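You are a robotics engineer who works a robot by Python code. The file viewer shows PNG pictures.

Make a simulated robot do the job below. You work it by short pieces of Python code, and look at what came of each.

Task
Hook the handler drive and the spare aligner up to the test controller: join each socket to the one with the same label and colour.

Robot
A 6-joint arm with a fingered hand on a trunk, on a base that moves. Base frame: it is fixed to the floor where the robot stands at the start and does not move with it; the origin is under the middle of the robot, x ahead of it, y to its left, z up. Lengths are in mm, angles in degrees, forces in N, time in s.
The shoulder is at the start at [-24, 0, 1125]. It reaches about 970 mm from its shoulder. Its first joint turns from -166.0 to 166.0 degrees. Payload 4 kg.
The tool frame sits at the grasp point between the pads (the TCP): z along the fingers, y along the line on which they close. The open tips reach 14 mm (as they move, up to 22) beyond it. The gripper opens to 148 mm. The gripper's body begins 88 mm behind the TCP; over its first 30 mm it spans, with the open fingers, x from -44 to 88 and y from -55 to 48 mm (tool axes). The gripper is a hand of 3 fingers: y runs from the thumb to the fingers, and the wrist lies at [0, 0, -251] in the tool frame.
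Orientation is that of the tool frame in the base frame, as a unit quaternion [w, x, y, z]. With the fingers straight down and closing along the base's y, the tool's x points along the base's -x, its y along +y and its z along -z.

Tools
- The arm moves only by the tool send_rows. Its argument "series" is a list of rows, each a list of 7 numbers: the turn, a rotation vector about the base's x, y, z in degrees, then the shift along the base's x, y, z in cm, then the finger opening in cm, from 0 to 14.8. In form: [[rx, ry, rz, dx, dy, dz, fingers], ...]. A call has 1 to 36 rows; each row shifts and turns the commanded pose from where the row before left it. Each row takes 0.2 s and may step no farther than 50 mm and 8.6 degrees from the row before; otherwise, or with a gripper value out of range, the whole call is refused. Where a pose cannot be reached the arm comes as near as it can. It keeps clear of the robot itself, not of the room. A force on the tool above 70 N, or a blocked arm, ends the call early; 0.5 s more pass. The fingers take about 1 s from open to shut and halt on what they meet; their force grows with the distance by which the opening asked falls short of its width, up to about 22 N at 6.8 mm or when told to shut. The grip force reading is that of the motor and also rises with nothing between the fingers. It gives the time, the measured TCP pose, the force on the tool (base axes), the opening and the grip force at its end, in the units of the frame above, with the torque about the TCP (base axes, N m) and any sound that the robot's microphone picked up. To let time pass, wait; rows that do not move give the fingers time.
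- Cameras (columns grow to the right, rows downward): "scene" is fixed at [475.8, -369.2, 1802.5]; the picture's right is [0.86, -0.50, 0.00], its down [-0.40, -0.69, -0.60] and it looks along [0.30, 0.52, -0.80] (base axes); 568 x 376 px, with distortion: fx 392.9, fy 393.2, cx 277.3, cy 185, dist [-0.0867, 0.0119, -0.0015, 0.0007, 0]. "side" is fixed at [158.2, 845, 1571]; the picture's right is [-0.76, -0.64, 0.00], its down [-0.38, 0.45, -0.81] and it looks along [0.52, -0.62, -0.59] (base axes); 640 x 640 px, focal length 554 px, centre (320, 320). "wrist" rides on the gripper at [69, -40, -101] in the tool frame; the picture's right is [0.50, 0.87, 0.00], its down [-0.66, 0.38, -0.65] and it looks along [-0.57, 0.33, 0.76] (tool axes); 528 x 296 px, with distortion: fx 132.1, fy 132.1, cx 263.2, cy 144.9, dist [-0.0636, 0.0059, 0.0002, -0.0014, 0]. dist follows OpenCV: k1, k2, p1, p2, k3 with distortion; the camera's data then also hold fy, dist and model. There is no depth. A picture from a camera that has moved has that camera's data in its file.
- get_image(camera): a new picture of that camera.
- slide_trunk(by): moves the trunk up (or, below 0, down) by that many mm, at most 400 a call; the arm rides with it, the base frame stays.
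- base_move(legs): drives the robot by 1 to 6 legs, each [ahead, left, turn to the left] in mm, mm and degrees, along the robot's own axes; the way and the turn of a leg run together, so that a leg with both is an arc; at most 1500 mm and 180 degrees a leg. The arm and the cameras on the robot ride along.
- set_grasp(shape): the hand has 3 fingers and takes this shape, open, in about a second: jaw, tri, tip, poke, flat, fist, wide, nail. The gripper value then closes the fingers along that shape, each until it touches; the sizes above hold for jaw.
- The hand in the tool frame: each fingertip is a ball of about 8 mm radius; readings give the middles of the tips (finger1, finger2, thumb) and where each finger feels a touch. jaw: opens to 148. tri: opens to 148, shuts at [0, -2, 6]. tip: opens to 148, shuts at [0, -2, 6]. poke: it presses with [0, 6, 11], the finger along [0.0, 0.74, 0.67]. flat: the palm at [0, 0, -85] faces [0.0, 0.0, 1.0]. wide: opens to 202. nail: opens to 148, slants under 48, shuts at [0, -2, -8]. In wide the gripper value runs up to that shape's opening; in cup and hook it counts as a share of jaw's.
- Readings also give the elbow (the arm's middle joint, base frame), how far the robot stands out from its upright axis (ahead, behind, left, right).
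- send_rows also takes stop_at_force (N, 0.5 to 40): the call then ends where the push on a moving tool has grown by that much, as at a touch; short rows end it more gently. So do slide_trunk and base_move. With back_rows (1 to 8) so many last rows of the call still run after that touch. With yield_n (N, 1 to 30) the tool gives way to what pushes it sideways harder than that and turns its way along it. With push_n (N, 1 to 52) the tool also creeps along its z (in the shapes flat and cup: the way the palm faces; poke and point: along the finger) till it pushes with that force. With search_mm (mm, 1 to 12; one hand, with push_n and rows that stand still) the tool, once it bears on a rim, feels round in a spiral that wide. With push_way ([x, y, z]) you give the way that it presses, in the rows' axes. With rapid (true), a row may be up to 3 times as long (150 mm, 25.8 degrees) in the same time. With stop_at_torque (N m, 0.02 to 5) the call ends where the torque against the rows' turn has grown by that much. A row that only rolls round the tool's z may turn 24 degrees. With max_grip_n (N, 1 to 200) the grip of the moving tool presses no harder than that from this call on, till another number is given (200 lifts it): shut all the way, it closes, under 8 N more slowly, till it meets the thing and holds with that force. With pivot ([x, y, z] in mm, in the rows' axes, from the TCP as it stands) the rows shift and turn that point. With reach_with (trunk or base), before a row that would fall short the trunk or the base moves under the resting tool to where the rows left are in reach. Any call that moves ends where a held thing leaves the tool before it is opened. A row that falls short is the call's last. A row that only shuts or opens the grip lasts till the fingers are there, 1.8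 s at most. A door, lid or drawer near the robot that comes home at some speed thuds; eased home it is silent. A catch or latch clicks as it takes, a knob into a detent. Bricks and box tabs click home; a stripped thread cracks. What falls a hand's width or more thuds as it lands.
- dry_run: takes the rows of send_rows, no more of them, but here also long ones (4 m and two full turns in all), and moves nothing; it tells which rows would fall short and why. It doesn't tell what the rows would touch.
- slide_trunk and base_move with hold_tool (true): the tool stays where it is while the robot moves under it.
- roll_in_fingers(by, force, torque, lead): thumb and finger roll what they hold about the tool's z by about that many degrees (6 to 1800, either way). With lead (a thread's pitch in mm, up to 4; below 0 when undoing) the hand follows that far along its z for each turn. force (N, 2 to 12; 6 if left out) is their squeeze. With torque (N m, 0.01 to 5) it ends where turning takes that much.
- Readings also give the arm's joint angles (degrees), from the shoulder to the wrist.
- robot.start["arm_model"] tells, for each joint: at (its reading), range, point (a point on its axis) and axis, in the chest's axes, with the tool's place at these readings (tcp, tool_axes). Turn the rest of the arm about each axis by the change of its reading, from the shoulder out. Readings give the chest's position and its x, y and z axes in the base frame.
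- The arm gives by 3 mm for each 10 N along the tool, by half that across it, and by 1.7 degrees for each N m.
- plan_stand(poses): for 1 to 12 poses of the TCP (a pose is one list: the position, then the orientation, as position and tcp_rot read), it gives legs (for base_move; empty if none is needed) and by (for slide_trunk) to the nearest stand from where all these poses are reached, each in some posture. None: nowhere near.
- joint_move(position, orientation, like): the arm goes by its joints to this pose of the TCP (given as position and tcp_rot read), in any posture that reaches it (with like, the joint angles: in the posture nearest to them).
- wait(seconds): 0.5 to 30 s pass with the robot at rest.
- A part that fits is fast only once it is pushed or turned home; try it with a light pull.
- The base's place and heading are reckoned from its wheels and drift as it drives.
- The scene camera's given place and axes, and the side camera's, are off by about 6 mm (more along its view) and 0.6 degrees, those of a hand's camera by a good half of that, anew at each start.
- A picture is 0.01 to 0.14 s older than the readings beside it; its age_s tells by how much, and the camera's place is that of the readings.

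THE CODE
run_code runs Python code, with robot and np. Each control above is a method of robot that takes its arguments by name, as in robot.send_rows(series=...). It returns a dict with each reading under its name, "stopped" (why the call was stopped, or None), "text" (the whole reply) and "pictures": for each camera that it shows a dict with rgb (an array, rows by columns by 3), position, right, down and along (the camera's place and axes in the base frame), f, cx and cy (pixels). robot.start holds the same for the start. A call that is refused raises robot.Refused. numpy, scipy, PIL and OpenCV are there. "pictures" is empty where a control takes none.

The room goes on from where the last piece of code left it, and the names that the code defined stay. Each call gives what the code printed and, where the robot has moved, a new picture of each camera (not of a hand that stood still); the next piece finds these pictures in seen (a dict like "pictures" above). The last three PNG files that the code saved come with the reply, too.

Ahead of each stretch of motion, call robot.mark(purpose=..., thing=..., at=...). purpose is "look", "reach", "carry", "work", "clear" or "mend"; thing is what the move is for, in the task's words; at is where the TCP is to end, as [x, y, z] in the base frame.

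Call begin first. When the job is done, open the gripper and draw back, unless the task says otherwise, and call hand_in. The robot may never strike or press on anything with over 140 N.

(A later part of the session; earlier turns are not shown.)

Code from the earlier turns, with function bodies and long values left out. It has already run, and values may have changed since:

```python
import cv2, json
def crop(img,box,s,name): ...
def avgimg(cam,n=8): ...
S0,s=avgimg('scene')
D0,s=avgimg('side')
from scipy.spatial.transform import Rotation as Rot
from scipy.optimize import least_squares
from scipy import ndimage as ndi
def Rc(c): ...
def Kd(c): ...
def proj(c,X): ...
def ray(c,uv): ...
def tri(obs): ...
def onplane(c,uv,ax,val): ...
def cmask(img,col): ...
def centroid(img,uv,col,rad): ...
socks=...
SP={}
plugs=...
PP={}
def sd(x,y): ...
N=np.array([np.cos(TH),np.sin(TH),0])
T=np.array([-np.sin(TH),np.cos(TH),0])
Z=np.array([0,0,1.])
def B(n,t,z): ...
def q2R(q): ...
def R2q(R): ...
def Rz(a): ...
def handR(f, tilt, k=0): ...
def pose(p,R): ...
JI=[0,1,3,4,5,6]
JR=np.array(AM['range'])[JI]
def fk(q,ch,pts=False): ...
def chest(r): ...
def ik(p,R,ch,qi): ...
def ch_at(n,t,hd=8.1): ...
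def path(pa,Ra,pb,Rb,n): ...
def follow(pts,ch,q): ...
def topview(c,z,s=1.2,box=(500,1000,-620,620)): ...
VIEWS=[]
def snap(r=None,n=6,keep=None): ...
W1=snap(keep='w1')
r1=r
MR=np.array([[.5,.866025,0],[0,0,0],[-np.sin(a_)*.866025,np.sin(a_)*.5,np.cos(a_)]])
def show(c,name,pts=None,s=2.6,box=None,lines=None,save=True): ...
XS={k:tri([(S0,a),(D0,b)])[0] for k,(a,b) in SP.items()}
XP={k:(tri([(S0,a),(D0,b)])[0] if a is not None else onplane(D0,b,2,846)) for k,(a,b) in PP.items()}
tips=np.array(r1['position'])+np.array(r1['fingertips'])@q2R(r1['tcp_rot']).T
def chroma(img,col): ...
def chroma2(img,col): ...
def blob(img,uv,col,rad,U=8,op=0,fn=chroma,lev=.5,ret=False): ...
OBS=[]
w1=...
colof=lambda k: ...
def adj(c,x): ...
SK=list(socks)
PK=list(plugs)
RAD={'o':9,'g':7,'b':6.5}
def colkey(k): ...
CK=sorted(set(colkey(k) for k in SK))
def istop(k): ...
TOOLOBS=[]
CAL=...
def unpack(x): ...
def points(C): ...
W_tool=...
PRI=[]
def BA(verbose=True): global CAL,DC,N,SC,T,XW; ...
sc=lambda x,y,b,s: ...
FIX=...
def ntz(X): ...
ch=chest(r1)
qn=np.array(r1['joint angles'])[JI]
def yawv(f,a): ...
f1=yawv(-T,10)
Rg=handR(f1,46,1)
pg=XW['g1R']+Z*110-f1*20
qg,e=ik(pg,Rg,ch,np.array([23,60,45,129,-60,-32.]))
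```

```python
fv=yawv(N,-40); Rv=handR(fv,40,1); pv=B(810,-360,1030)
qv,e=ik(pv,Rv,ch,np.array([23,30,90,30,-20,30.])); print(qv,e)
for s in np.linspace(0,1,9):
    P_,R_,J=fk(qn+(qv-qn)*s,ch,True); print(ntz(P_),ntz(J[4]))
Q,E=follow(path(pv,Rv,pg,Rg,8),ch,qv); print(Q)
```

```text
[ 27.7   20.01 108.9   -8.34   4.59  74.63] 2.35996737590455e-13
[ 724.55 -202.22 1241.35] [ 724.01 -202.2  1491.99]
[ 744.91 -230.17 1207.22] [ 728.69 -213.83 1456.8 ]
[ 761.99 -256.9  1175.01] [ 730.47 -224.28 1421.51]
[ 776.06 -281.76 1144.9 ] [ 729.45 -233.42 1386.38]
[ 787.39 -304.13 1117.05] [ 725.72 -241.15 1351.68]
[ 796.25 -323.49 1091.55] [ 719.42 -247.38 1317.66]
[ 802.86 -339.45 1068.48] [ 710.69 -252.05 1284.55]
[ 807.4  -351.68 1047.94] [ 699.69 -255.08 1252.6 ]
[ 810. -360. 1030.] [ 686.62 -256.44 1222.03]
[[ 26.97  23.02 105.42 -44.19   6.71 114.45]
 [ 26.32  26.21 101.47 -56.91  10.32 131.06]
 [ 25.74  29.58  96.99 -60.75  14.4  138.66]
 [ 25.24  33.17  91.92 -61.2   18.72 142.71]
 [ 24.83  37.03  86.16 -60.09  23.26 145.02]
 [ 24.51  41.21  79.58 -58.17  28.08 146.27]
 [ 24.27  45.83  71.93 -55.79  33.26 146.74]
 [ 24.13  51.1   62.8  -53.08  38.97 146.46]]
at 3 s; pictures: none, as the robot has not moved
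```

```python
for yaw,tl,pv in [(-55,55,B(830,-400,1010)),(-60,50,B(850,-420,1010)),(-50,58,B(820,-380,1010))]:
    fv=yawv(N,yaw); Rv=handR(fv,tl,1)
    qv,e=ik(pv,Rv,ch,np.array([23,30,90,90,-30,0.])); print(qv,e)
    print(np.array([ntz(fk(qn+(qv-qn)*s,ch)[0]) for s in np.linspace(0,1,7)]).T)
    Q,E=follow(path(pv,Rv,pg,Rg,4),ch,qv); print(Q)
```

```text
[ 22.98  27.94 108.96  51.38 -23.82  28.56] 5.385712724303403e-13
[[ 724.55  793.22  849.14  886.17  897.96  879.61  830.  ]
 [-202.22 -209.28 -225.15 -255.07 -298.75 -350.33 -400.  ]
 [1241.35 1188.81 1145.66 1108.36 1073.37 1039.67 1010.  ]]
[[ 23.    32.47 100.01  73.31 -23.17  10.84]
 [ 23.22  37.62  89.78  95.19 -25.48  -7.33]
 [ 23.61  43.64  77.78 113.27 -30.79 -22.27]
 [ 24.13  51.1   62.85 126.88 -38.95 -33.51]]
[ 22.86  31.27  98.28  85.71 -20.56  -2.74] 2.687808102763422e-13
[[ 724.55  811.4   884.91  934.87  950.14  922.24  850.  ]
 [-202.22 -192.45 -201.73 -238.39 -298.33 -366.02 -420.  ]
 [1241.35 1199.63 1172.69 1148.62 1115.44 1067.69 1010.  ]]
[[ 23.06  35.47  91.16  98.97 -23.61 -12.89]
 [ 23.35  40.05  83.15 110.06 -27.67 -21.16]
 [ 23.71  45.15  73.91 119.22 -32.73 -27.84]
 [ 24.13  51.1   62.85 126.88 -38.95 -33.51]]
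[ 23.13  26.04 115.74  32.95 -28.48  43.72] 3.162695616668787e-13
[[ 724.55  784.39  831.25  861.03  870.11  856.28  820.  ]
 [-202.22 -219.22 -240.11 -268.09 -303.25 -342.43 -380.  ]
 [1241.35 1183.33 1133.57 1091.42 1056.26 1028.49 1010.  ]]
[[ 22.95  30.57 105.81  55.79 -24.48  26.28]
 [ 23.09  35.97  94.29  83.67 -24.4    3.06]
 [ 23.5   42.55  80.51 108.84 -29.35 -18.27]
 [ 24.13  51.1   62.85 126.88 -38.95 -33.51]]
at 3 s; pictures: none, as the robot has not moved
```

```python
pv=B(815,-400,1050); Rv=handR(yawv(N,-55),55,1)
qv,e=ik(pv,Rv,ch,np.array([23,30,90,60,-25,20.])); print(qv,e)
print(np.array([ntz(fk(qn+(qv-qn)*s,ch)[0]) for s in np.linspace(0,1,7)]).T)
robot.mark(purpose='reach',thing='green lead, right plug',at=list(map(float,XW['g1R'])))
like=list(map(float,np.insert(qv,2,0)))
r=robot.joint_move(position=list(map(float,pv)),orientation=R2q(Rv),like=like); print(r['text'])
W2=snap(keep='w2'); r2=r
def wc(v): return adj(v,CAL['W'])
show(wc(W2),'a.png',list(XW.values()));
```

```text
[ 24.18  22.21 110.82  56.96 -20.85  21.61] 2.6632860619904124e-13
[[ 724.55  790.44  844.54  880.19  890.27  869.14  815.  ]
 [-202.22 -205.07 -218.63 -248.43 -293.88 -348.13 -400.  ]
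 [1241.35 1195.9  1161.26 1132.74 1105.51 1077.26 1050.  ]]
time: 5.4
position: [860.3, -290.1, 1050.1]
tcp_rot: [0.288, 0.878, -0.133, 0.359]
contact_force: [0.0, 0.2, 0.1]
torque: [0.01, -0.01, -0.02]
finger_gap: 147.7
grasp_force: 0.0
shape: jaw
fingertips: [[71.1, 40.2, 6.0], [-70.7, 41.2, 6.3], [-0.1, -82.1, 6.5]]
joint angles: [24.2, 22.2, 0.0, 110.7, 57.3, -20.7, 21.0]
elbow: [495.6, -24.2, 1431.9]
trunk travel left (down, up): [-275.0, 42.0]
robot x, y, heading: [320.6, 43.7, 0.2]
stands out: [595.0, 278.0, 345.0, 391.0]
chest position: [262.7, 45.8, 1129.6]
chest axes: [[0.9912, 0.0055, -0.1322], [-0.0055, 1.0, 0.0], [0.1322, 0.0007, 0.9912]]
at 5 s; pictures: scene, wrist, side, a.png
```

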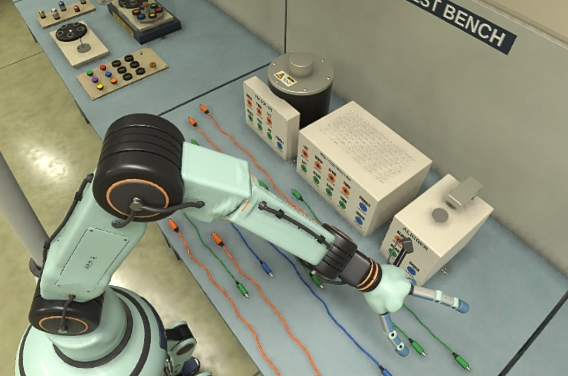

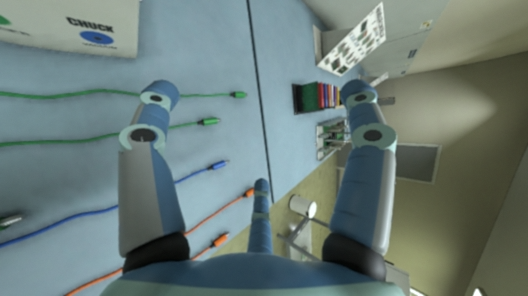

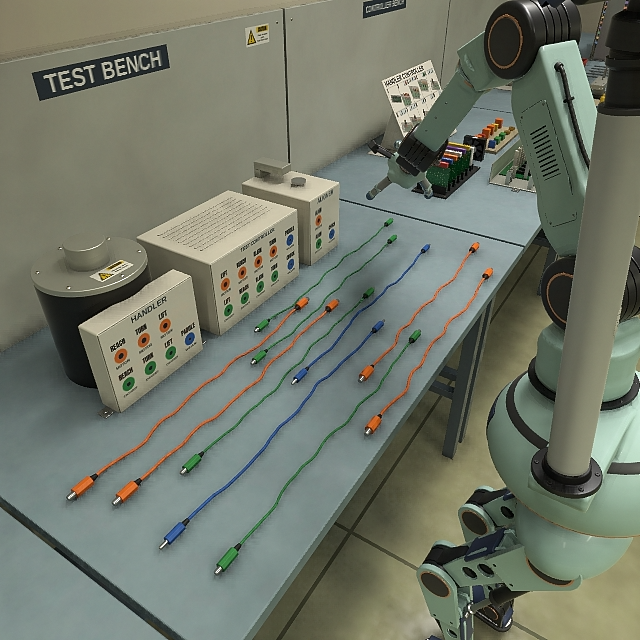

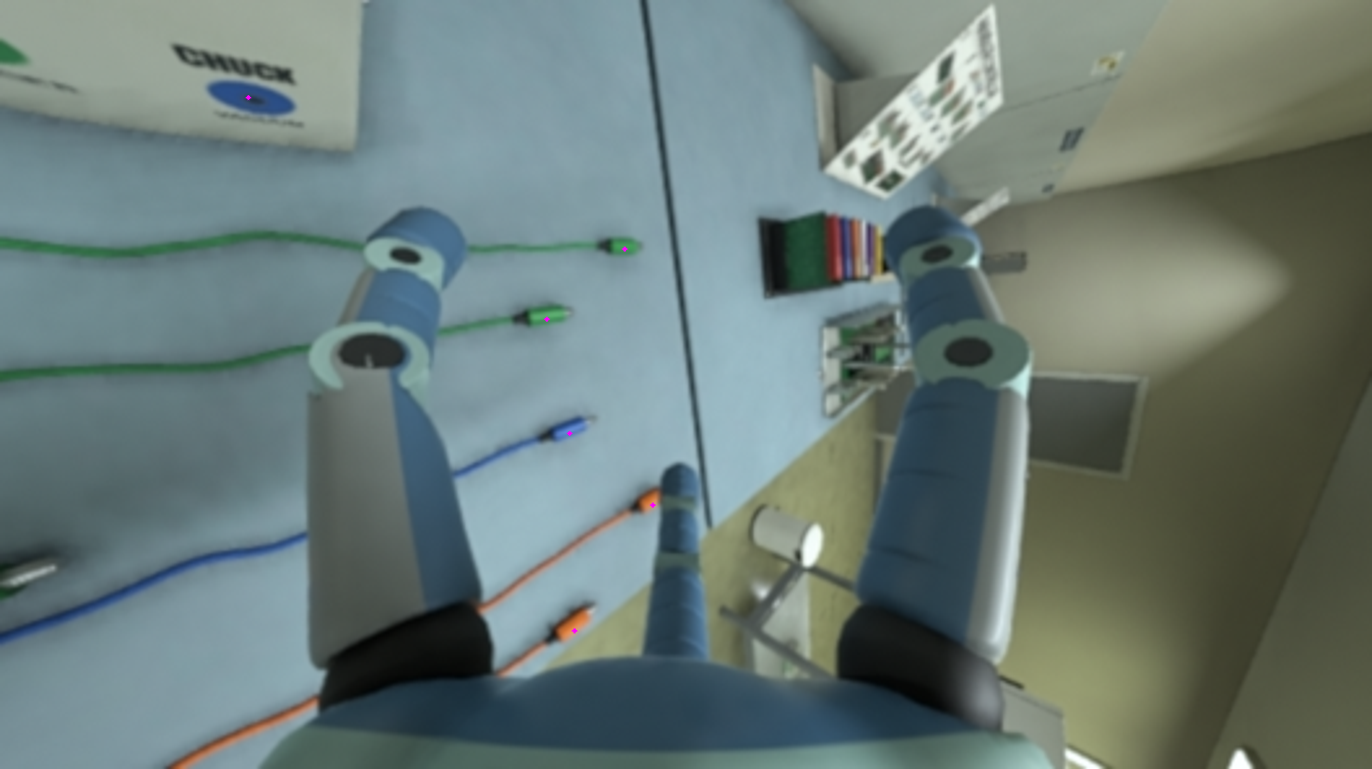

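```python
def addobs(vi,keys,sig=.3,show_=False):
    v=VIEWS[vi]; c=wc(v); out=[]
    for k in keys:
        X=XW[k]; uv=proj(c,X)[0]; dist=(X-c['position'])@c['along']
        if '_' in k:
            ring=proj(c,X+17*(np.outer(np.cos(np.arange(36)/36*2*np.pi),T)+np.outer(np.sin(np.arange(36)/36*2*np.pi),Z)))
            rad=np.max(np.linalg.norm(ring-uv,axis=1))+1
            b=blob(v['rgb'],uv,colof(k),rad,fn=chroma2)
            if b is None: print('miss',k); continue
            m=cv2.moments(ring.astype(np.float32)); b=b-(np.array([m['m10'],m['m01']])/m['m00']-uv)
        else:
            rad=132*20/dist; b=blob(v['rgb'],uv,colof(k),rad,op=132*8/np.linalg.norm(X-c['position']),fn=chroma2)
            if b is None: print('miss',k); continue
        OBS.append((vi,k,b,sig if '_' in k else sig*2)); out.append(b); print(k,(b-uv),end='; ')
    print(); return out
o=addobs(1,['A_CHUCK_b','g1R','g2R','b1R','o4R'])
D=BA(); print(D[1])
def meas(r):
    R=q2R(r['tcp_rot']); return np.array(r['position']),R
CMD={'p':pv.copy(),'R':Rv.copy(),'g':14.8}
LAST=r2
def smooth_path(wps,step=32.,astep=6.5,blend=40.,minrows=1):
    # wps: list of (p,R,grip cm); rounded corners, eased ends
    P_=[CMD['p']]+[np.array(w[0],float) for w in wps]; Rs=[CMD['R']]+[w[1] for w in wps]; G=[CMD['g']]+[w[2] for w in wps]
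    fine=[]
    for i in range(len(wps)):
        rv=Rot.from_matrix(Rs[i+1]@Rs[i].T).as_rotvec(); L=max(np.linalg.norm(P_[i+1]-P_[i])/step,np.degrees(np.linalg.norm(rv))/astep,.3)
        n=max(2,int(np.ceil(L*20)))
        for s in np.arange(0 if i==0 else 1,n+1)/n:
            fine.append(np.r_[P_[i]+(P_[i+1]-P_[i])*s,Rot.from_matrix(Rot.from_rotvec(rv*s).as_matrix()@Rs[i]).as_quat(),G[i]+(G[i+1]-G[i])*s])
    F=np.array(fine)
    for i in range(1,len(F)):
        if F[i,3:7]@F[i-1,3:7]<0: F[i,3:7]*=-1
    if len(wps)>1 and blend>0:
        w=int(blend/step*20/2)
        if w>0:
            w=min(w,len(F)-1); pad=np.vstack([2*F[0]-F[w:0:-1],F,2*F[-1]-F[-2:-w-2:-1]]); F=ndi.uniform_filter1d(pad,2*w+1,axis=0)[w:-w]
    n=max(minrows,int(np.ceil((len(F)-1)/20*1.15))+ (1 if len(F)>40 else 0))
    u=np.arange(1,n+1)/n
    a=min(.5,1.5/n); vmax=1/(1-a)
    e=np.where(u<a,vmax*u*u/(2*a),np.where(u>1-a,1-vmax*(1-u)**2/(2*a),vmax*(u-a/2))) if n>2 else u
    idx=e*(len(F)-1); out=[]
    for x in idx:
        i=min(int(x),len(F)-2); f=F[i]+(F[i+1]-F[i])*(x-i); out.append((f[:3],Rot.from_quat(f[3:7]).as_matrix(),float(np.clip(f[7],0,14.8))))
    out[-1]=(P_[-1],Rs[-1],G[-1])
    return out
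def torows(pts):
    p,R=CMD['p'],CMD['R']; rows=[]
    for pp,RR,g in pts:
        rows.append([float(x) for x in np.r_[np.degrees(Rot.from_matrix(RR@R.T).as_rotvec()),(pp-p)/10,g]]); p,R=pp,RR
    return rows
def brief(r):
    p,R=meas(r)
    ex=[l for l in r['text'].split('\n') if l.split(':')[0] not in ('time','position','tcp_rot','contact_force','torque','finger_gap','grasp_force','shape','fingertips','joint angles','elbow','trunk travel left (down, up)','robot x, y, heading','stands out','chest position','chest axes')]
    print('t',r['time'],'ntz',ntz(p),'err',ntz(p-CMD['p']),np.degrees(Rot.from_matrix(R@CMD['R'].T).as_rotvec()),'F',ntz(r['contact_force']),'M',r['torque'],'gap',r['finger_gap'],r['grasp_force'],'q',r['joint angles'],'\n  tips',r['fingertips'],ex,'stopped:',r['stopped'])
def check(pts):
    Q,E=follow([(p,R) for p,R,g in pts],chest(LAST),np.array(LAST['joint angles'])[JI])
    ok=(E.max()<.5) and np.all(Q>JR[:,0]+.5) and np.all(Q<JR[:,1]-.5); dq=np.abs(np.diff(np.vstack([np.array(LAST['joint angles'])[JI],Q]),axis=0)).max()
    return ok,Q,dq
def run(pts,force=False,quiet=False,**kw):
    global LAST
    ok,Q,dq=check(pts)
    if (not ok or dq>30) and not force: print(Q.round(0)); raise Exception('path not ok %s dq %.0f'%(ok,dq))
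    for i in range(0,len(pts),36):
        part=pts[i:i+36]; rows=torows(part)
        r=robot.send_rows(series=rows,**kw); LAST=r
        CMD['p'],CMD['R'],CMD['g']=part[-1][0].copy(),part[-1][1].copy(),part[-1][2]
        if r['stopped']: break
    if not quiet or r['stopped']: brief(r)
    return r
def go(*wps,step=32.,astep=6.5,blend=40.,minrows=1,**kw): return run(smooth_path(list(wps),step,astep,blend,minrows),**kw)
print(ntz(XW['g1R']),CAL['g'])
```

```text
A_CHUCK_b [3.18 1.22]; g1R [-0.07 -0.86]; g2R [ 0.01 -1.2 ]; b1R [ 0.06 -1.31]; o4R [-0.5 -2.1]; 
S [ 4.84 -3.92  5.56  0.24  0.18 -0.13] +- [2.67 2.05 2.83 0.12 0.17 0.14]
D [ 1.1   4.9  -3.61  0.39 -0.12  0.08] +- [3.55 2.46 5.32 0.1  0.13 0.15]
W [ 3.85 -0.56  6.21 -0.24 -0.03  0.01] +- [1.27 1.31 1.13 0.17 0.17 0.15]
g [  7.61 952.43 952.46 952.41 897.3  962.55 851.48] +- [0.18 1.5  1.48 1.49 1.8  1.54 1.84]
t [-243.34 -308.06    1.14  111.75   56.56  -54.08 -119.43  281.38  228.97  385.74  333.57] +- [2.73 2.76 3.   3.26 3.12 2.91 2.82 3.75 3.63 4.1  3.92]
{'S': 0.08, 'D': 0.09, 0: 0.07, 1: 0.23, 'fix': 0.95}
fix [ 1.91  0.32 -1.32 -0.98  0.58  0.32 -0.53 -0.13] tool []
[[-0.03 -0.12]
 [ 0.07  0.42]
 [ 0.24  0.4 ]
 [ 0.12  0.15]
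 [ 0.25  0.16]]
[ 892.7  -532.6   858.48] [  7.61 952.43 952.46 952.41 897.3  962.55 851.48]
at 5 s; pictures: none, as the robot has not moved
```

```python
KZ=Rz(-120)
def pinch_tool(r=18,z=8): return KZ.T@np.array([0,r/2,z])
f1=yawv(-T,10); Rg=handR(f1,46,1)
pg=XW['g1R']+Z*60-f1*5-Rg@pinch_tool()
r=go((pg,Rg,3.6))
W3=snap(keep='w3'); r3=r
S3,_=avgimg('scene',3); D3,_=avgimg('side',3)
def tipsW(r): p,R=meas(r); return p+np.array(r['fingertips'])@R.T
show(wc(W3),'a.png',list(XW.values())+list(tipsW(r)))
show(adj(S3,CAL['S']),'b.png',tipsW(r),s=7,box=(360,250,520,376)); show(adj(D3,CAL['D']),'c.png',tipsW(r),s=8,box=(330,130,460,250));
```

```text
t 7.5 ntz [ 890.48 -528.29  928.8 ] err [-1.44 -0.12 -1.72] [0.12 0.21 0.06] F [-0.89  0.12 -0.4 ] M [0.01, 0.03, 0.01] gap 50.2 0.4 q [25.2, 57.7, 0.0, 56.9, 126.9, -37.9, -34.1] 
  tips [[24.6, 15.5, 6.2], [-24.8, 14.2, 6.2], [-0.1, -36.7, 6.1]] ["joints allow a turn about the tool's z of: [200.0, -140.0]"] stopped: None
at 8 s; pictures: scene, wrist, side, a.png, b.png, c.png
```

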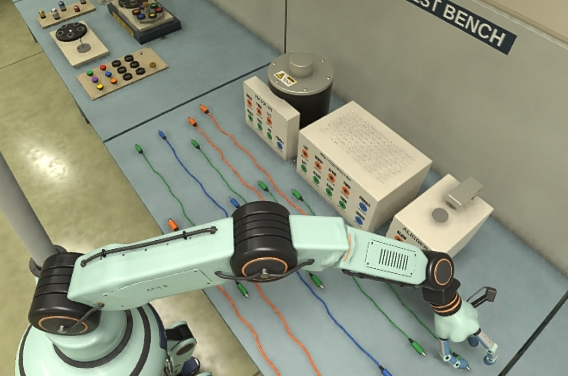

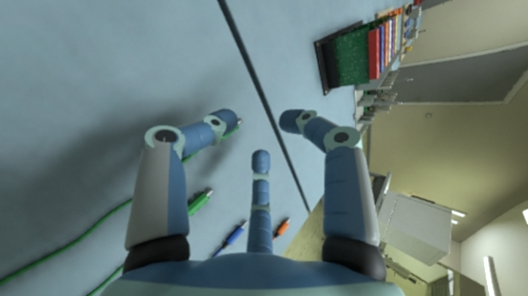

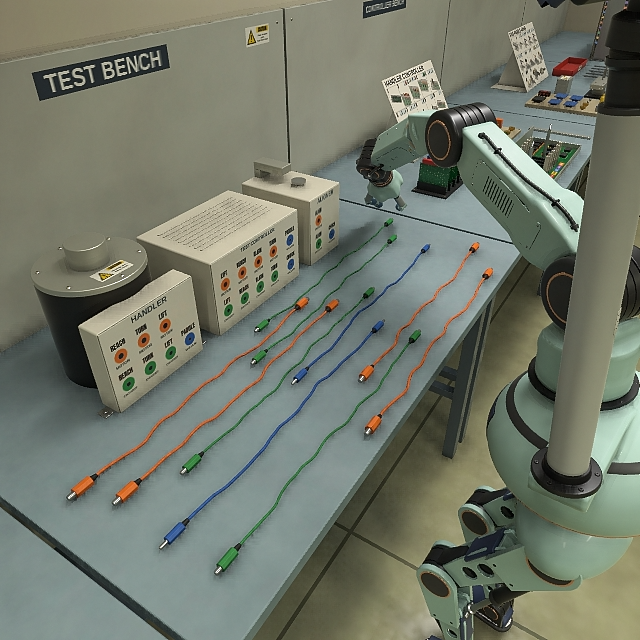

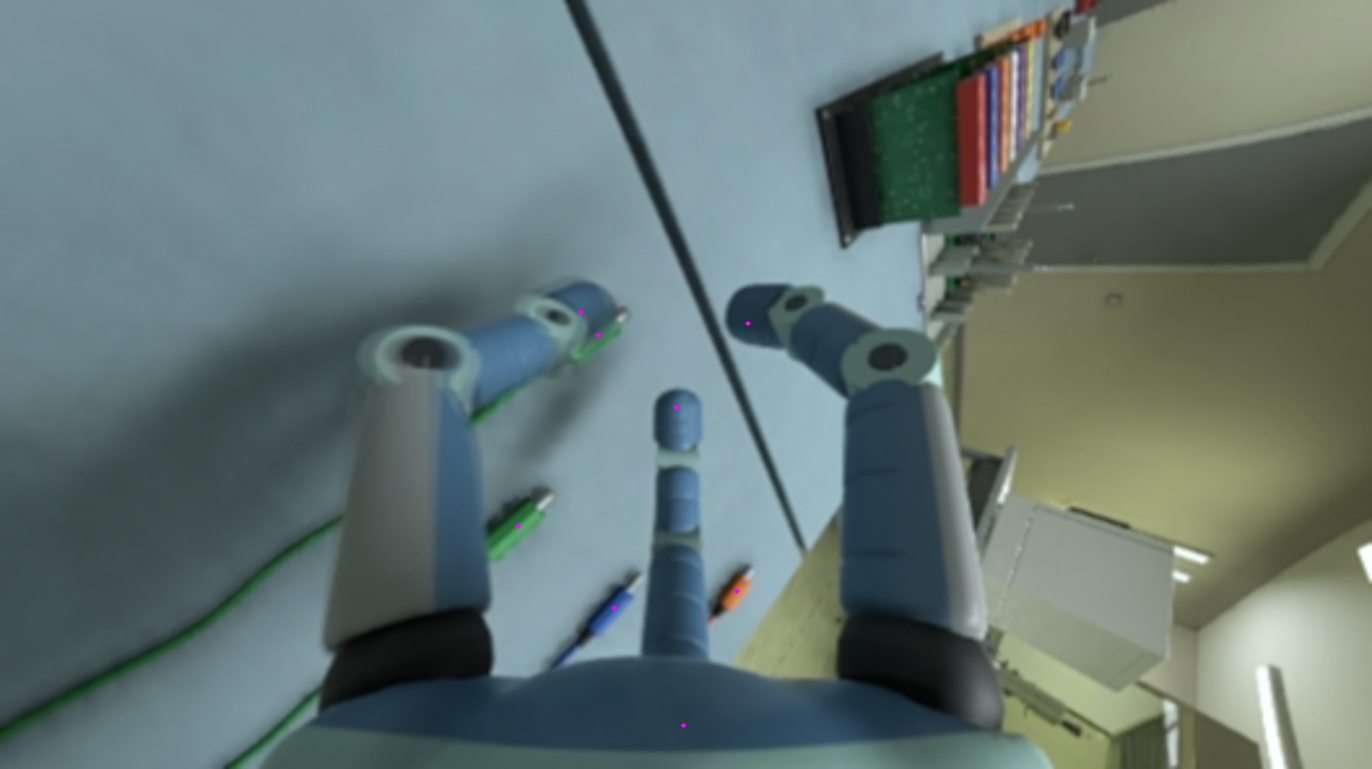

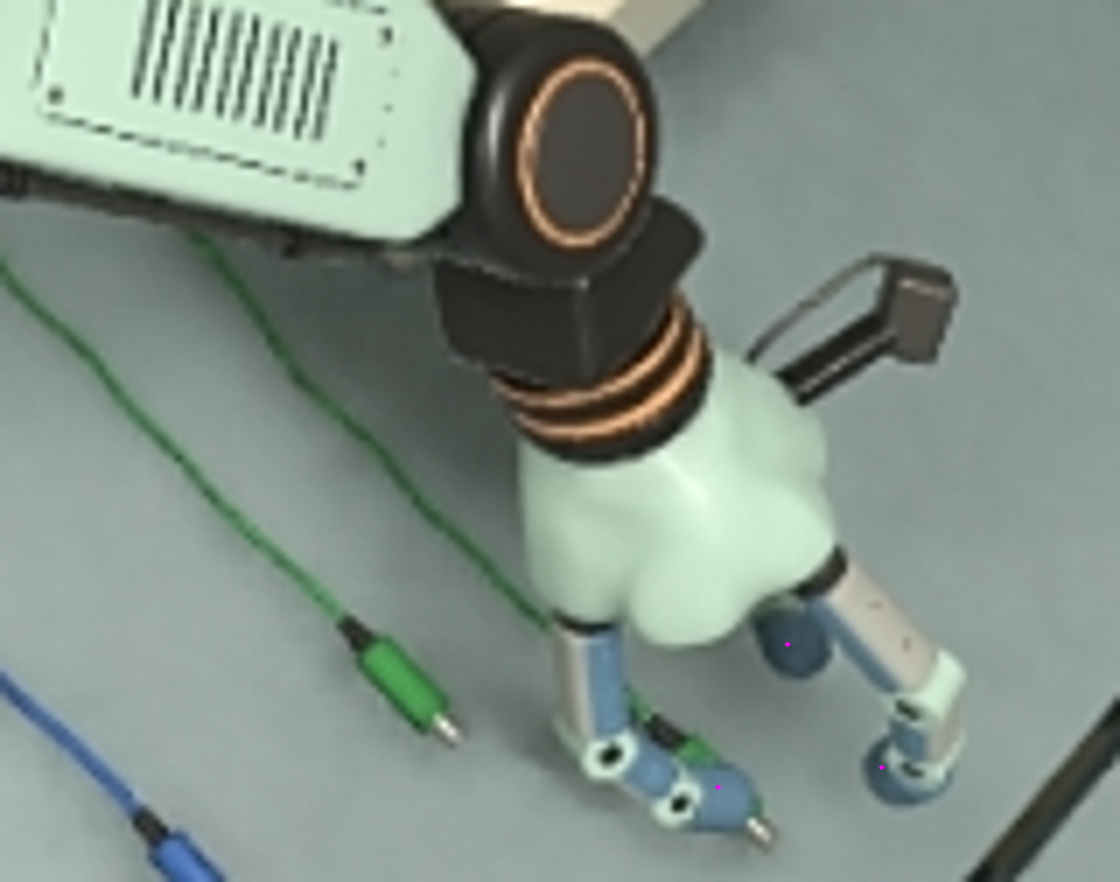

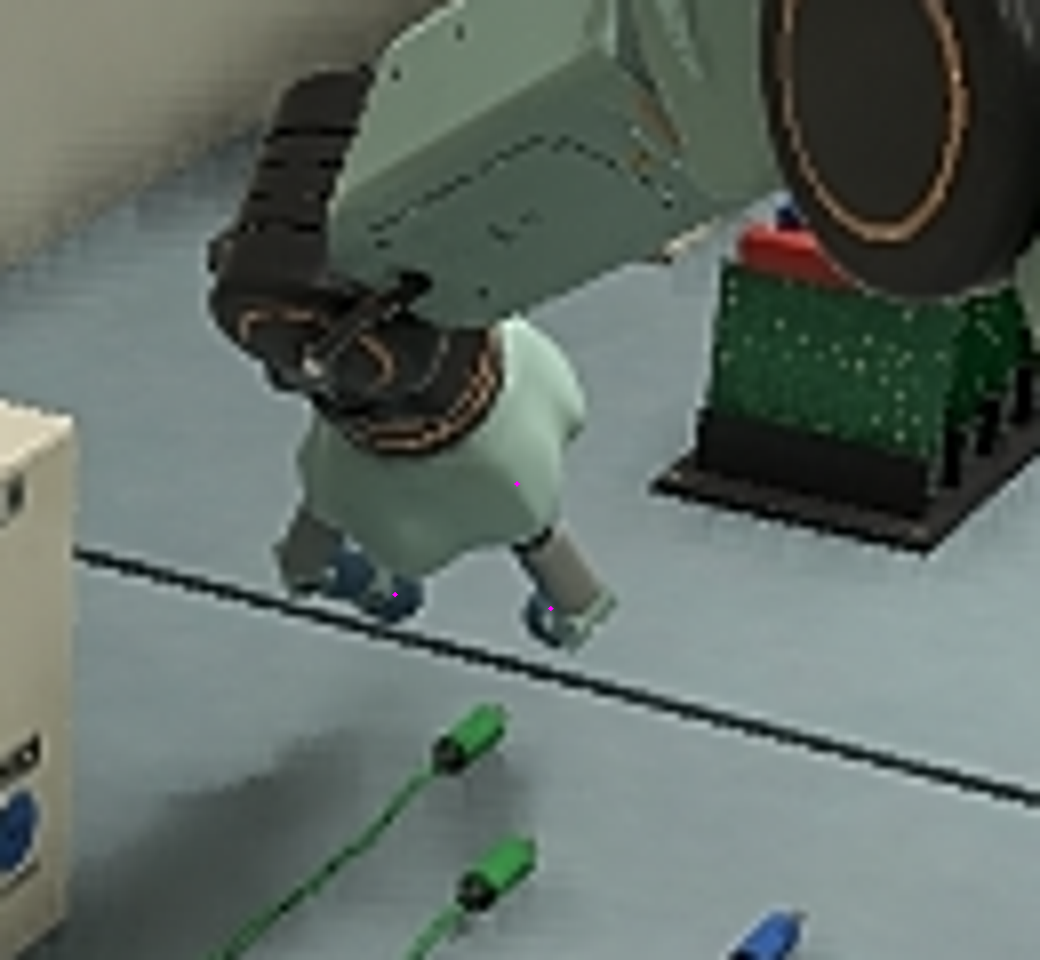

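```python
r=robot.wait(seconds=0.5); LAST=r; brief(r); r3=r
VIEWS.pop(); W3=snap(keep='w3'); S3,_=avgimg('scene',3)
show(wc(W3),'a.png',list(tipsW(r)),s=5,box=(110,70,400,280))
show(adj(S3,CAL['S']),'b.png',tipsW(r),s=10,box=(410,280,520,376));
```

```text
t 8.2 ntz [ 890.59 -528.2   928.8 ] err [-1.33 -0.03 -1.72] [0.09 0.12 0.09] F [ 0.62 -1.39 -0.8 ] M [0.0, 0.01, 0.02] gap 35.1 0.0 q [25.2, 57.6, 0.0, 57.2, 126.6, -37.7, -33.8] 
  tips [[15.8, 9.2, 3.9], [-16.2, 9.5, 4.7], [0.4, -25.3, 4.8]] ['mean force: [-0.08, -0.05, -0.34]'] stopped: None
at 8 s; pictures: scene, wrist, side, a.png, b.png
```

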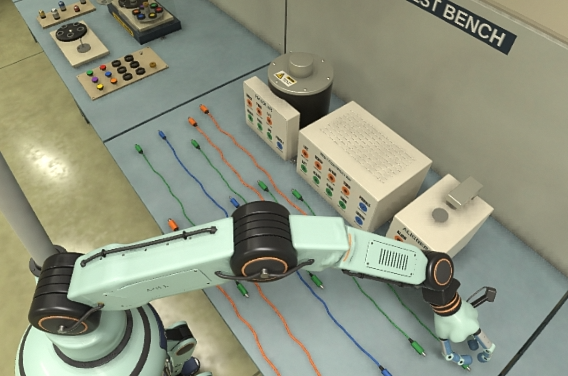

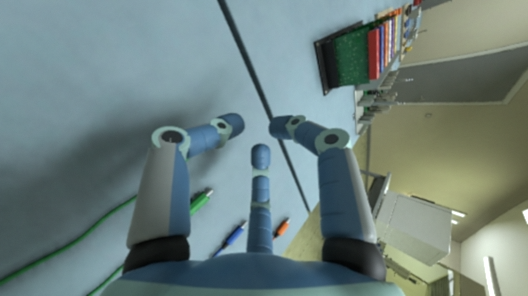

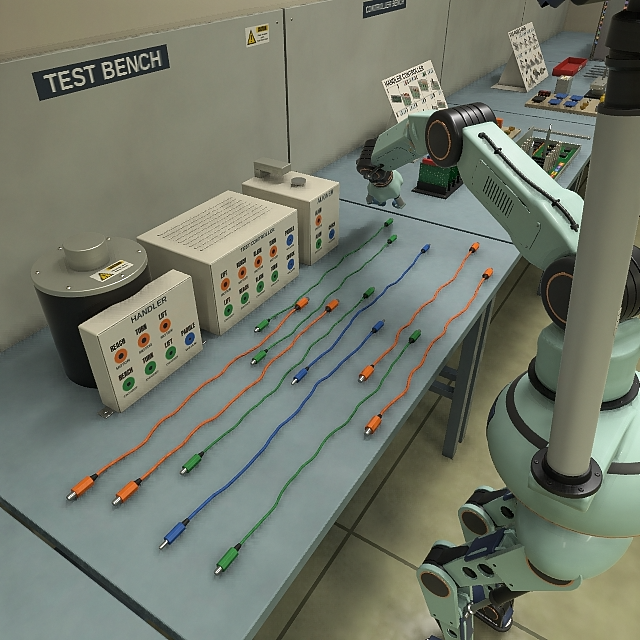

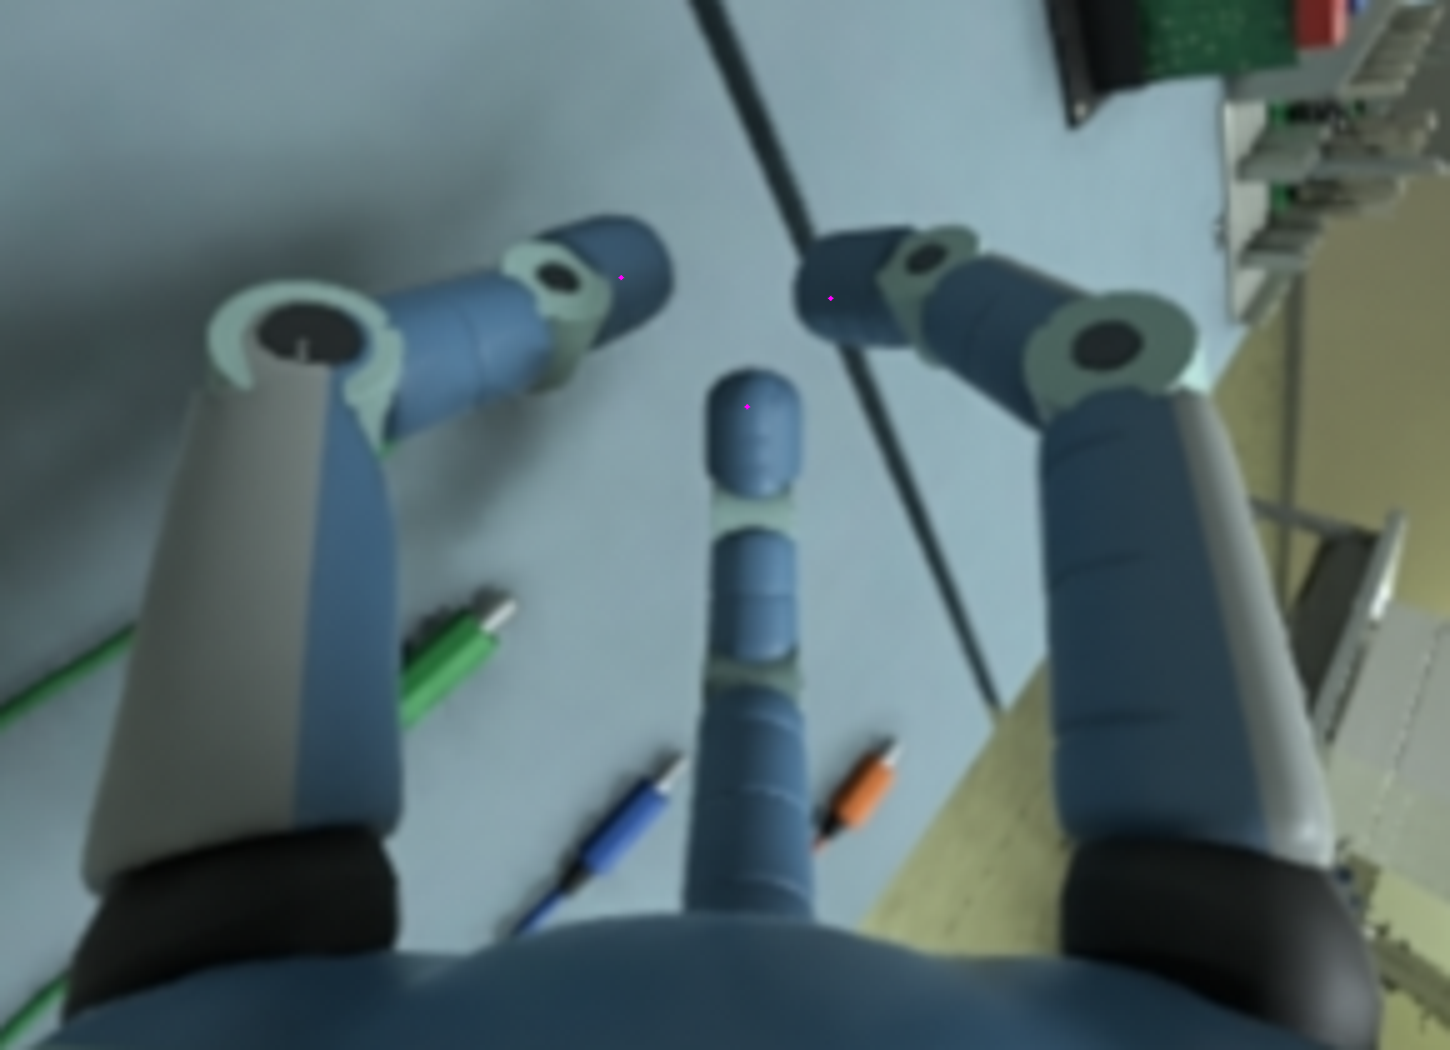

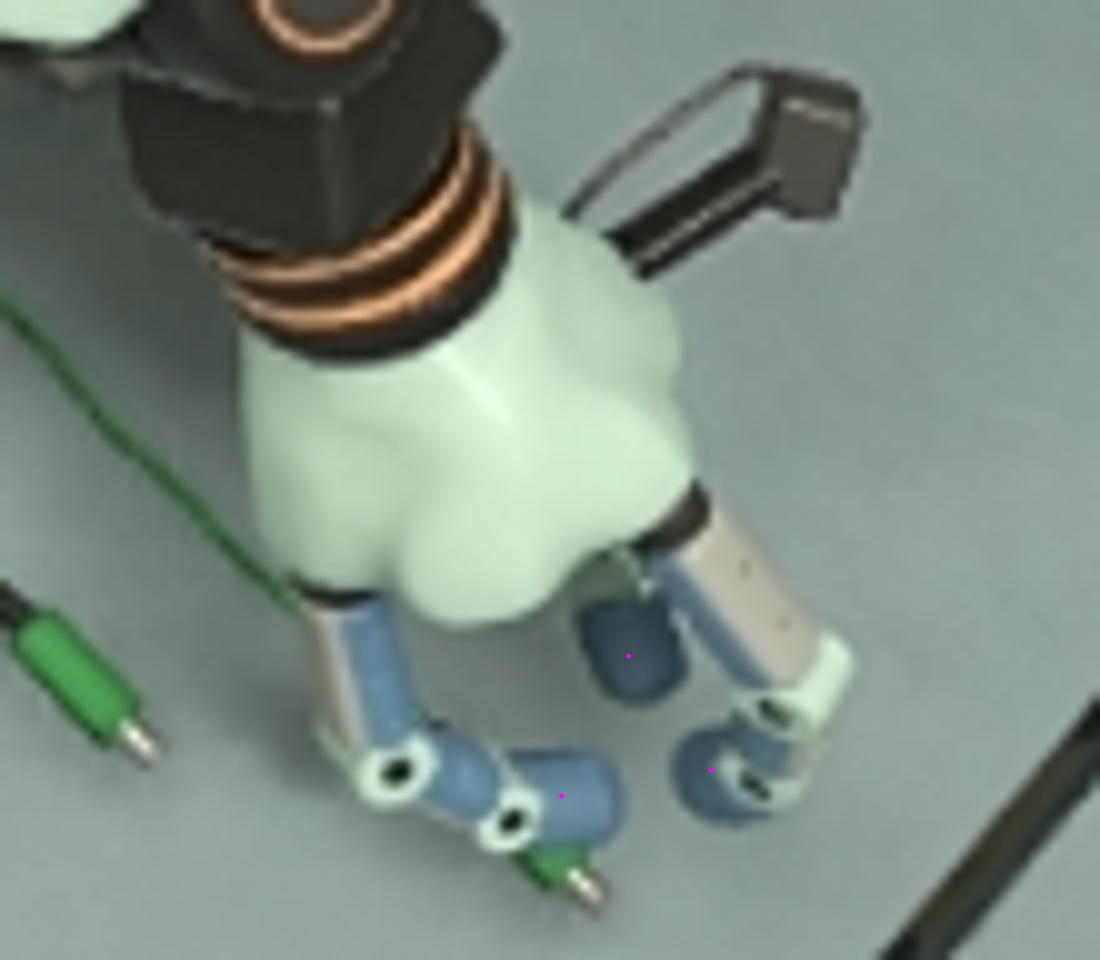

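```python
p,R=meas(r3)
def totool(c,p,R):
    d=dict(c); d['position']=R.T@(c['position']-p)
    for k in('right','down','along'): d[k]=R.T@c[k]
    return d
Wt=totool(wc(W3),p,R); St=totool(adj(S3,CAL['S']),p,R)
def onfinger(c,uv,ang,off):
    e=np.array([np.cos(np.radians(ang)),np.sin(np.radians(ang)),0]); l=np.cross([0,0,1.],e)
    s=np.sign(c['position']@l); v=ray(c,uv); t=(s*off-c['position']@l)/(v@l); X=c['position']+t*v; return X@e,X[2]
for off in (8,10):
  print(off)
  for nm,c,uv,ang in [('f1 mid',Wt,sc(1107,345,(110,70),5),30),('f1 dist',Wt,sc(927,258,(110,70),5),30),('th mid',Wt,sc(310,335,(110,70),5),-90),('th dist',Wt,sc(556,275,(110,70),5),-90),
   ('f2 mid',St,sc(397,770,(410,280),10),150),('f2 dist',St,sc(510,820,(410,280),10),150),('f1 mid',St,sc(773,712,(410,280),10),30),('f1 dist',St,sc(755,783,(410,280),10),30)]:
    print(nm,np.array(onfinger(c,uv,ang,off)))
print(tri([(Wt,sc(1107,345,(110,70),5)),(St,sc(773,712,(410,280),10))]))
```

```text
8
f1 mid [ 52.42 -40.21]
f1 dist [37.41 -9.8 ]
th mid [ 56.09 -40.58]
th dist [ 35.39 -12.77]
f2 mid [ 47.85 -35.78]
f2 dist [32.23 -6.22]
f1 mid [ 51.39 -38.22]
f1 dist [37.15 -9.7 ]
10
f1 mid [ 52.06 -42.17]
f1 dist [ 37.59 -12.84]
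th mid [ 55.38 -42.38]
th dist [ 35.36 -15.49]
f2 mid [ 48.1  -37.96]
f2 dist [32.53 -8.49]
f1 mid [ 53.48 -41.48]
f1 dist [ 39.31 -13.09]
(array([ 42.63,  28.24, -31.83]), [3.615808182188874, 3.6158081821888284])
at 8 s; pictures: none, as the robot has not moved
```

```python
ft=np.array(r3['fingertips'])
TOOLOBS+=[(ft[1],sc(755,409,(110,70),5),.4),(ft[0],sc(843,290,(110,70),5),.9),(ft[2],sc(623,268,(110,70),5),.9),(np.array([-70.7,41.2,6.3]),sc(590,790,(130,10),4.5),.5)]
tw=tipsW(r3)
FIX+=[('S',tw[1],sc(582,797,(410,280),10),.8),('S',tw[2],sc(638,662,(410,280),10),.8),('S',tw[0],sc(718,775,(410,280),10),.8)]
o=addobs(2,['b1R','o3R'])
D=BA(); print(D[1],D[2]); print(ntz(XW['g1R']))
show(wc(W3),'a.png',list(tipsW(r3))+[XW[k] for k in('g2R','b1R','o3R','g1R')],s=5,box=(110,70,400,280));
```

```text
b1R [-0.52  2.09]; o3R [-0.3  1. ]; 
S [ 6.12 -3.1  10.33  0.2   0.17 -0.13] +- [2.46 2.   1.86 0.12 0.15 0.11]
D [ 2.52  2.17  3.44  0.33 -0.12  0.01] +- [3.01 2.1  3.6  0.09 0.11 0.14]
W [ 3.14 -1.18  8.27 -0.17 -0.04 -0.07] +- [0.49 0.55 0.9  0.14 0.13 0.12]
g [  7.63 951.38 951.4  951.36 897.55 962.53 852.1 ] +- [0.15 1.19 1.17 1.18 1.17 1.02 1.07]
t [-244.03 -308.83   -0.99  108.98   54.11  -55.88 -120.85  277.66  225.52  381.45  329.56] +- [2.35 2.36 2.53 2.67 2.6  2.47 2.41 2.96 2.91 3.17 3.06]
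{'S': 0.1, 'D': 0.11, 0: 0.08, 1: 0.37, 2: 0.27, 'fix': 0.78, 'tool': 0.98}
fix [ 1.27 -0.2  -1.41 -1.24  0.45 -0.17 -0.27 -0.42 -1.58  0.16 -0.45 -0.42 -0.18 -0.2 ] tool [-0.25 -0.33 -0.59  1.45  0.73  1.52  0.43 -1.44]
[[-0.17 -0.13]
 [ 0.2   0.57]
 [ 0.25  0.6 ]
 [ 0.03  0.49]
 [ 0.43  0.37]] [[ 0.16 -0.29]
 [ 0.37  0.19]]
[ 892.17 -531.72  859.1 ]
at 8 s; pictures: a.png
```

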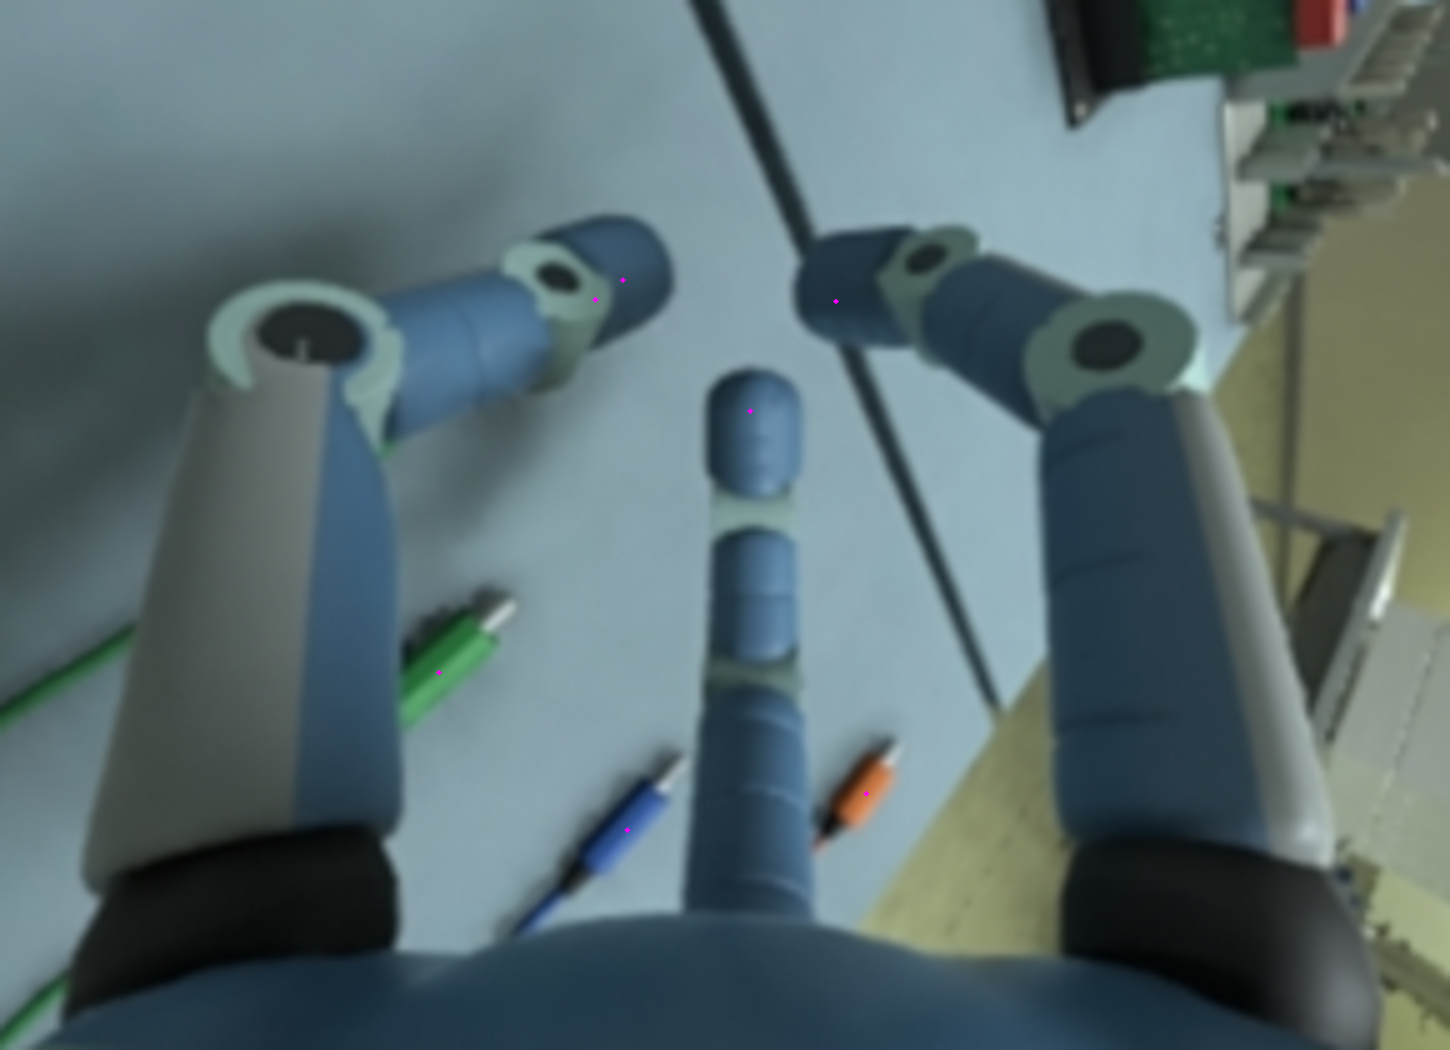

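```python
def handR(f,tilt,roll=0):
    f=np.array(f,float);f/=np.linalg.norm(f); s,c=np.sin(np.radians(tilt)),np.cos(np.radians(tilt))
    up=Z-f*(f@Z);up/=np.linalg.norm(up)
    z=s*f-c*up;y=-c*f-s*up;x=np.cross(y,z)
    return Rot.from_rotvec(f*np.radians(roll)).as_matrix()@np.c_[x,y,z]@Rz(-116)
PIN=np.array([-6.5,-6.7,4.3])
f1=yawv(-T,7); Rg=handR(f1,45)
pgr=XW['g1R']+T*6-Rg@PIN
print(ntz(pgr), ntz(pgr+Rg@[0,0,-251]))
r=go((pgr+Z*20+N*1.3,Rg,4.2),step=20)
r=robot.wait(seconds=.5); LAST=r; brief(r)
W4=snap(keep='w4'); r4=r; S4,_=avgimg('scene',3)
print(ntz(tipsW(r)))
show(wc(W4),'a.png',list(tipsW(r))+[XW[k] for k in('g2R','b1R','o3R','g1R')],s=5,box=(110,70,400,280))
show(adj(S4,CAL['S']),'b.png',tipsW(r),s=10,box=(410,280,520,376));
```

```text
[ 889.41 -529.25  868.35] [ 867.78 -353.09 1045.83]
t 9.4 ntz [ 890.33 -529.18  889.  ] err [-0.38  0.06  0.65] [-0.15  0.01  0.05] F [ 0.28 -0.14 -0.2 ] M [0.0, 0.0, -0.01] gap 41.7 0.1 q [24.8, 63.0, 0.0, 52.4, 126.8, -39.6, -27.1] 
  tips [[25.1, 14.5, 6.2], [-24.7, 14.7, 5.4], [0.4, -29.4, 6.1]] ["joints allow a turn about the tool's z of: [200.0, -140.0]"] stopped: None
t 9.9 ntz [ 890.33 -529.18  889.2 ] err [-0.38  0.06  0.85] [-0.15  0.01  0.05] F [ 0.82  0.09 -0.3 ] M [0.02, -0.02, -0.03] gap 41.7 0.0 q [24.8, 63.0, 0.0, 52.4, 126.8, -39.6, -27.1] 
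  tips [[25.1, 14.5, 6.2], [-24.7, 14.7, 5.4], [0.4, -29.4, 6.1]] ['mean force: [-0.29, -0.13, 0.29]'] stopped: None
[[ 891.37 -554.03  905.33]
 [ 865.56 -524.91  874.24]
 [ 916.16 -521.44  876.  ]]
at 10 s; pictures: scene, wrist, side, a.png, b.png
```

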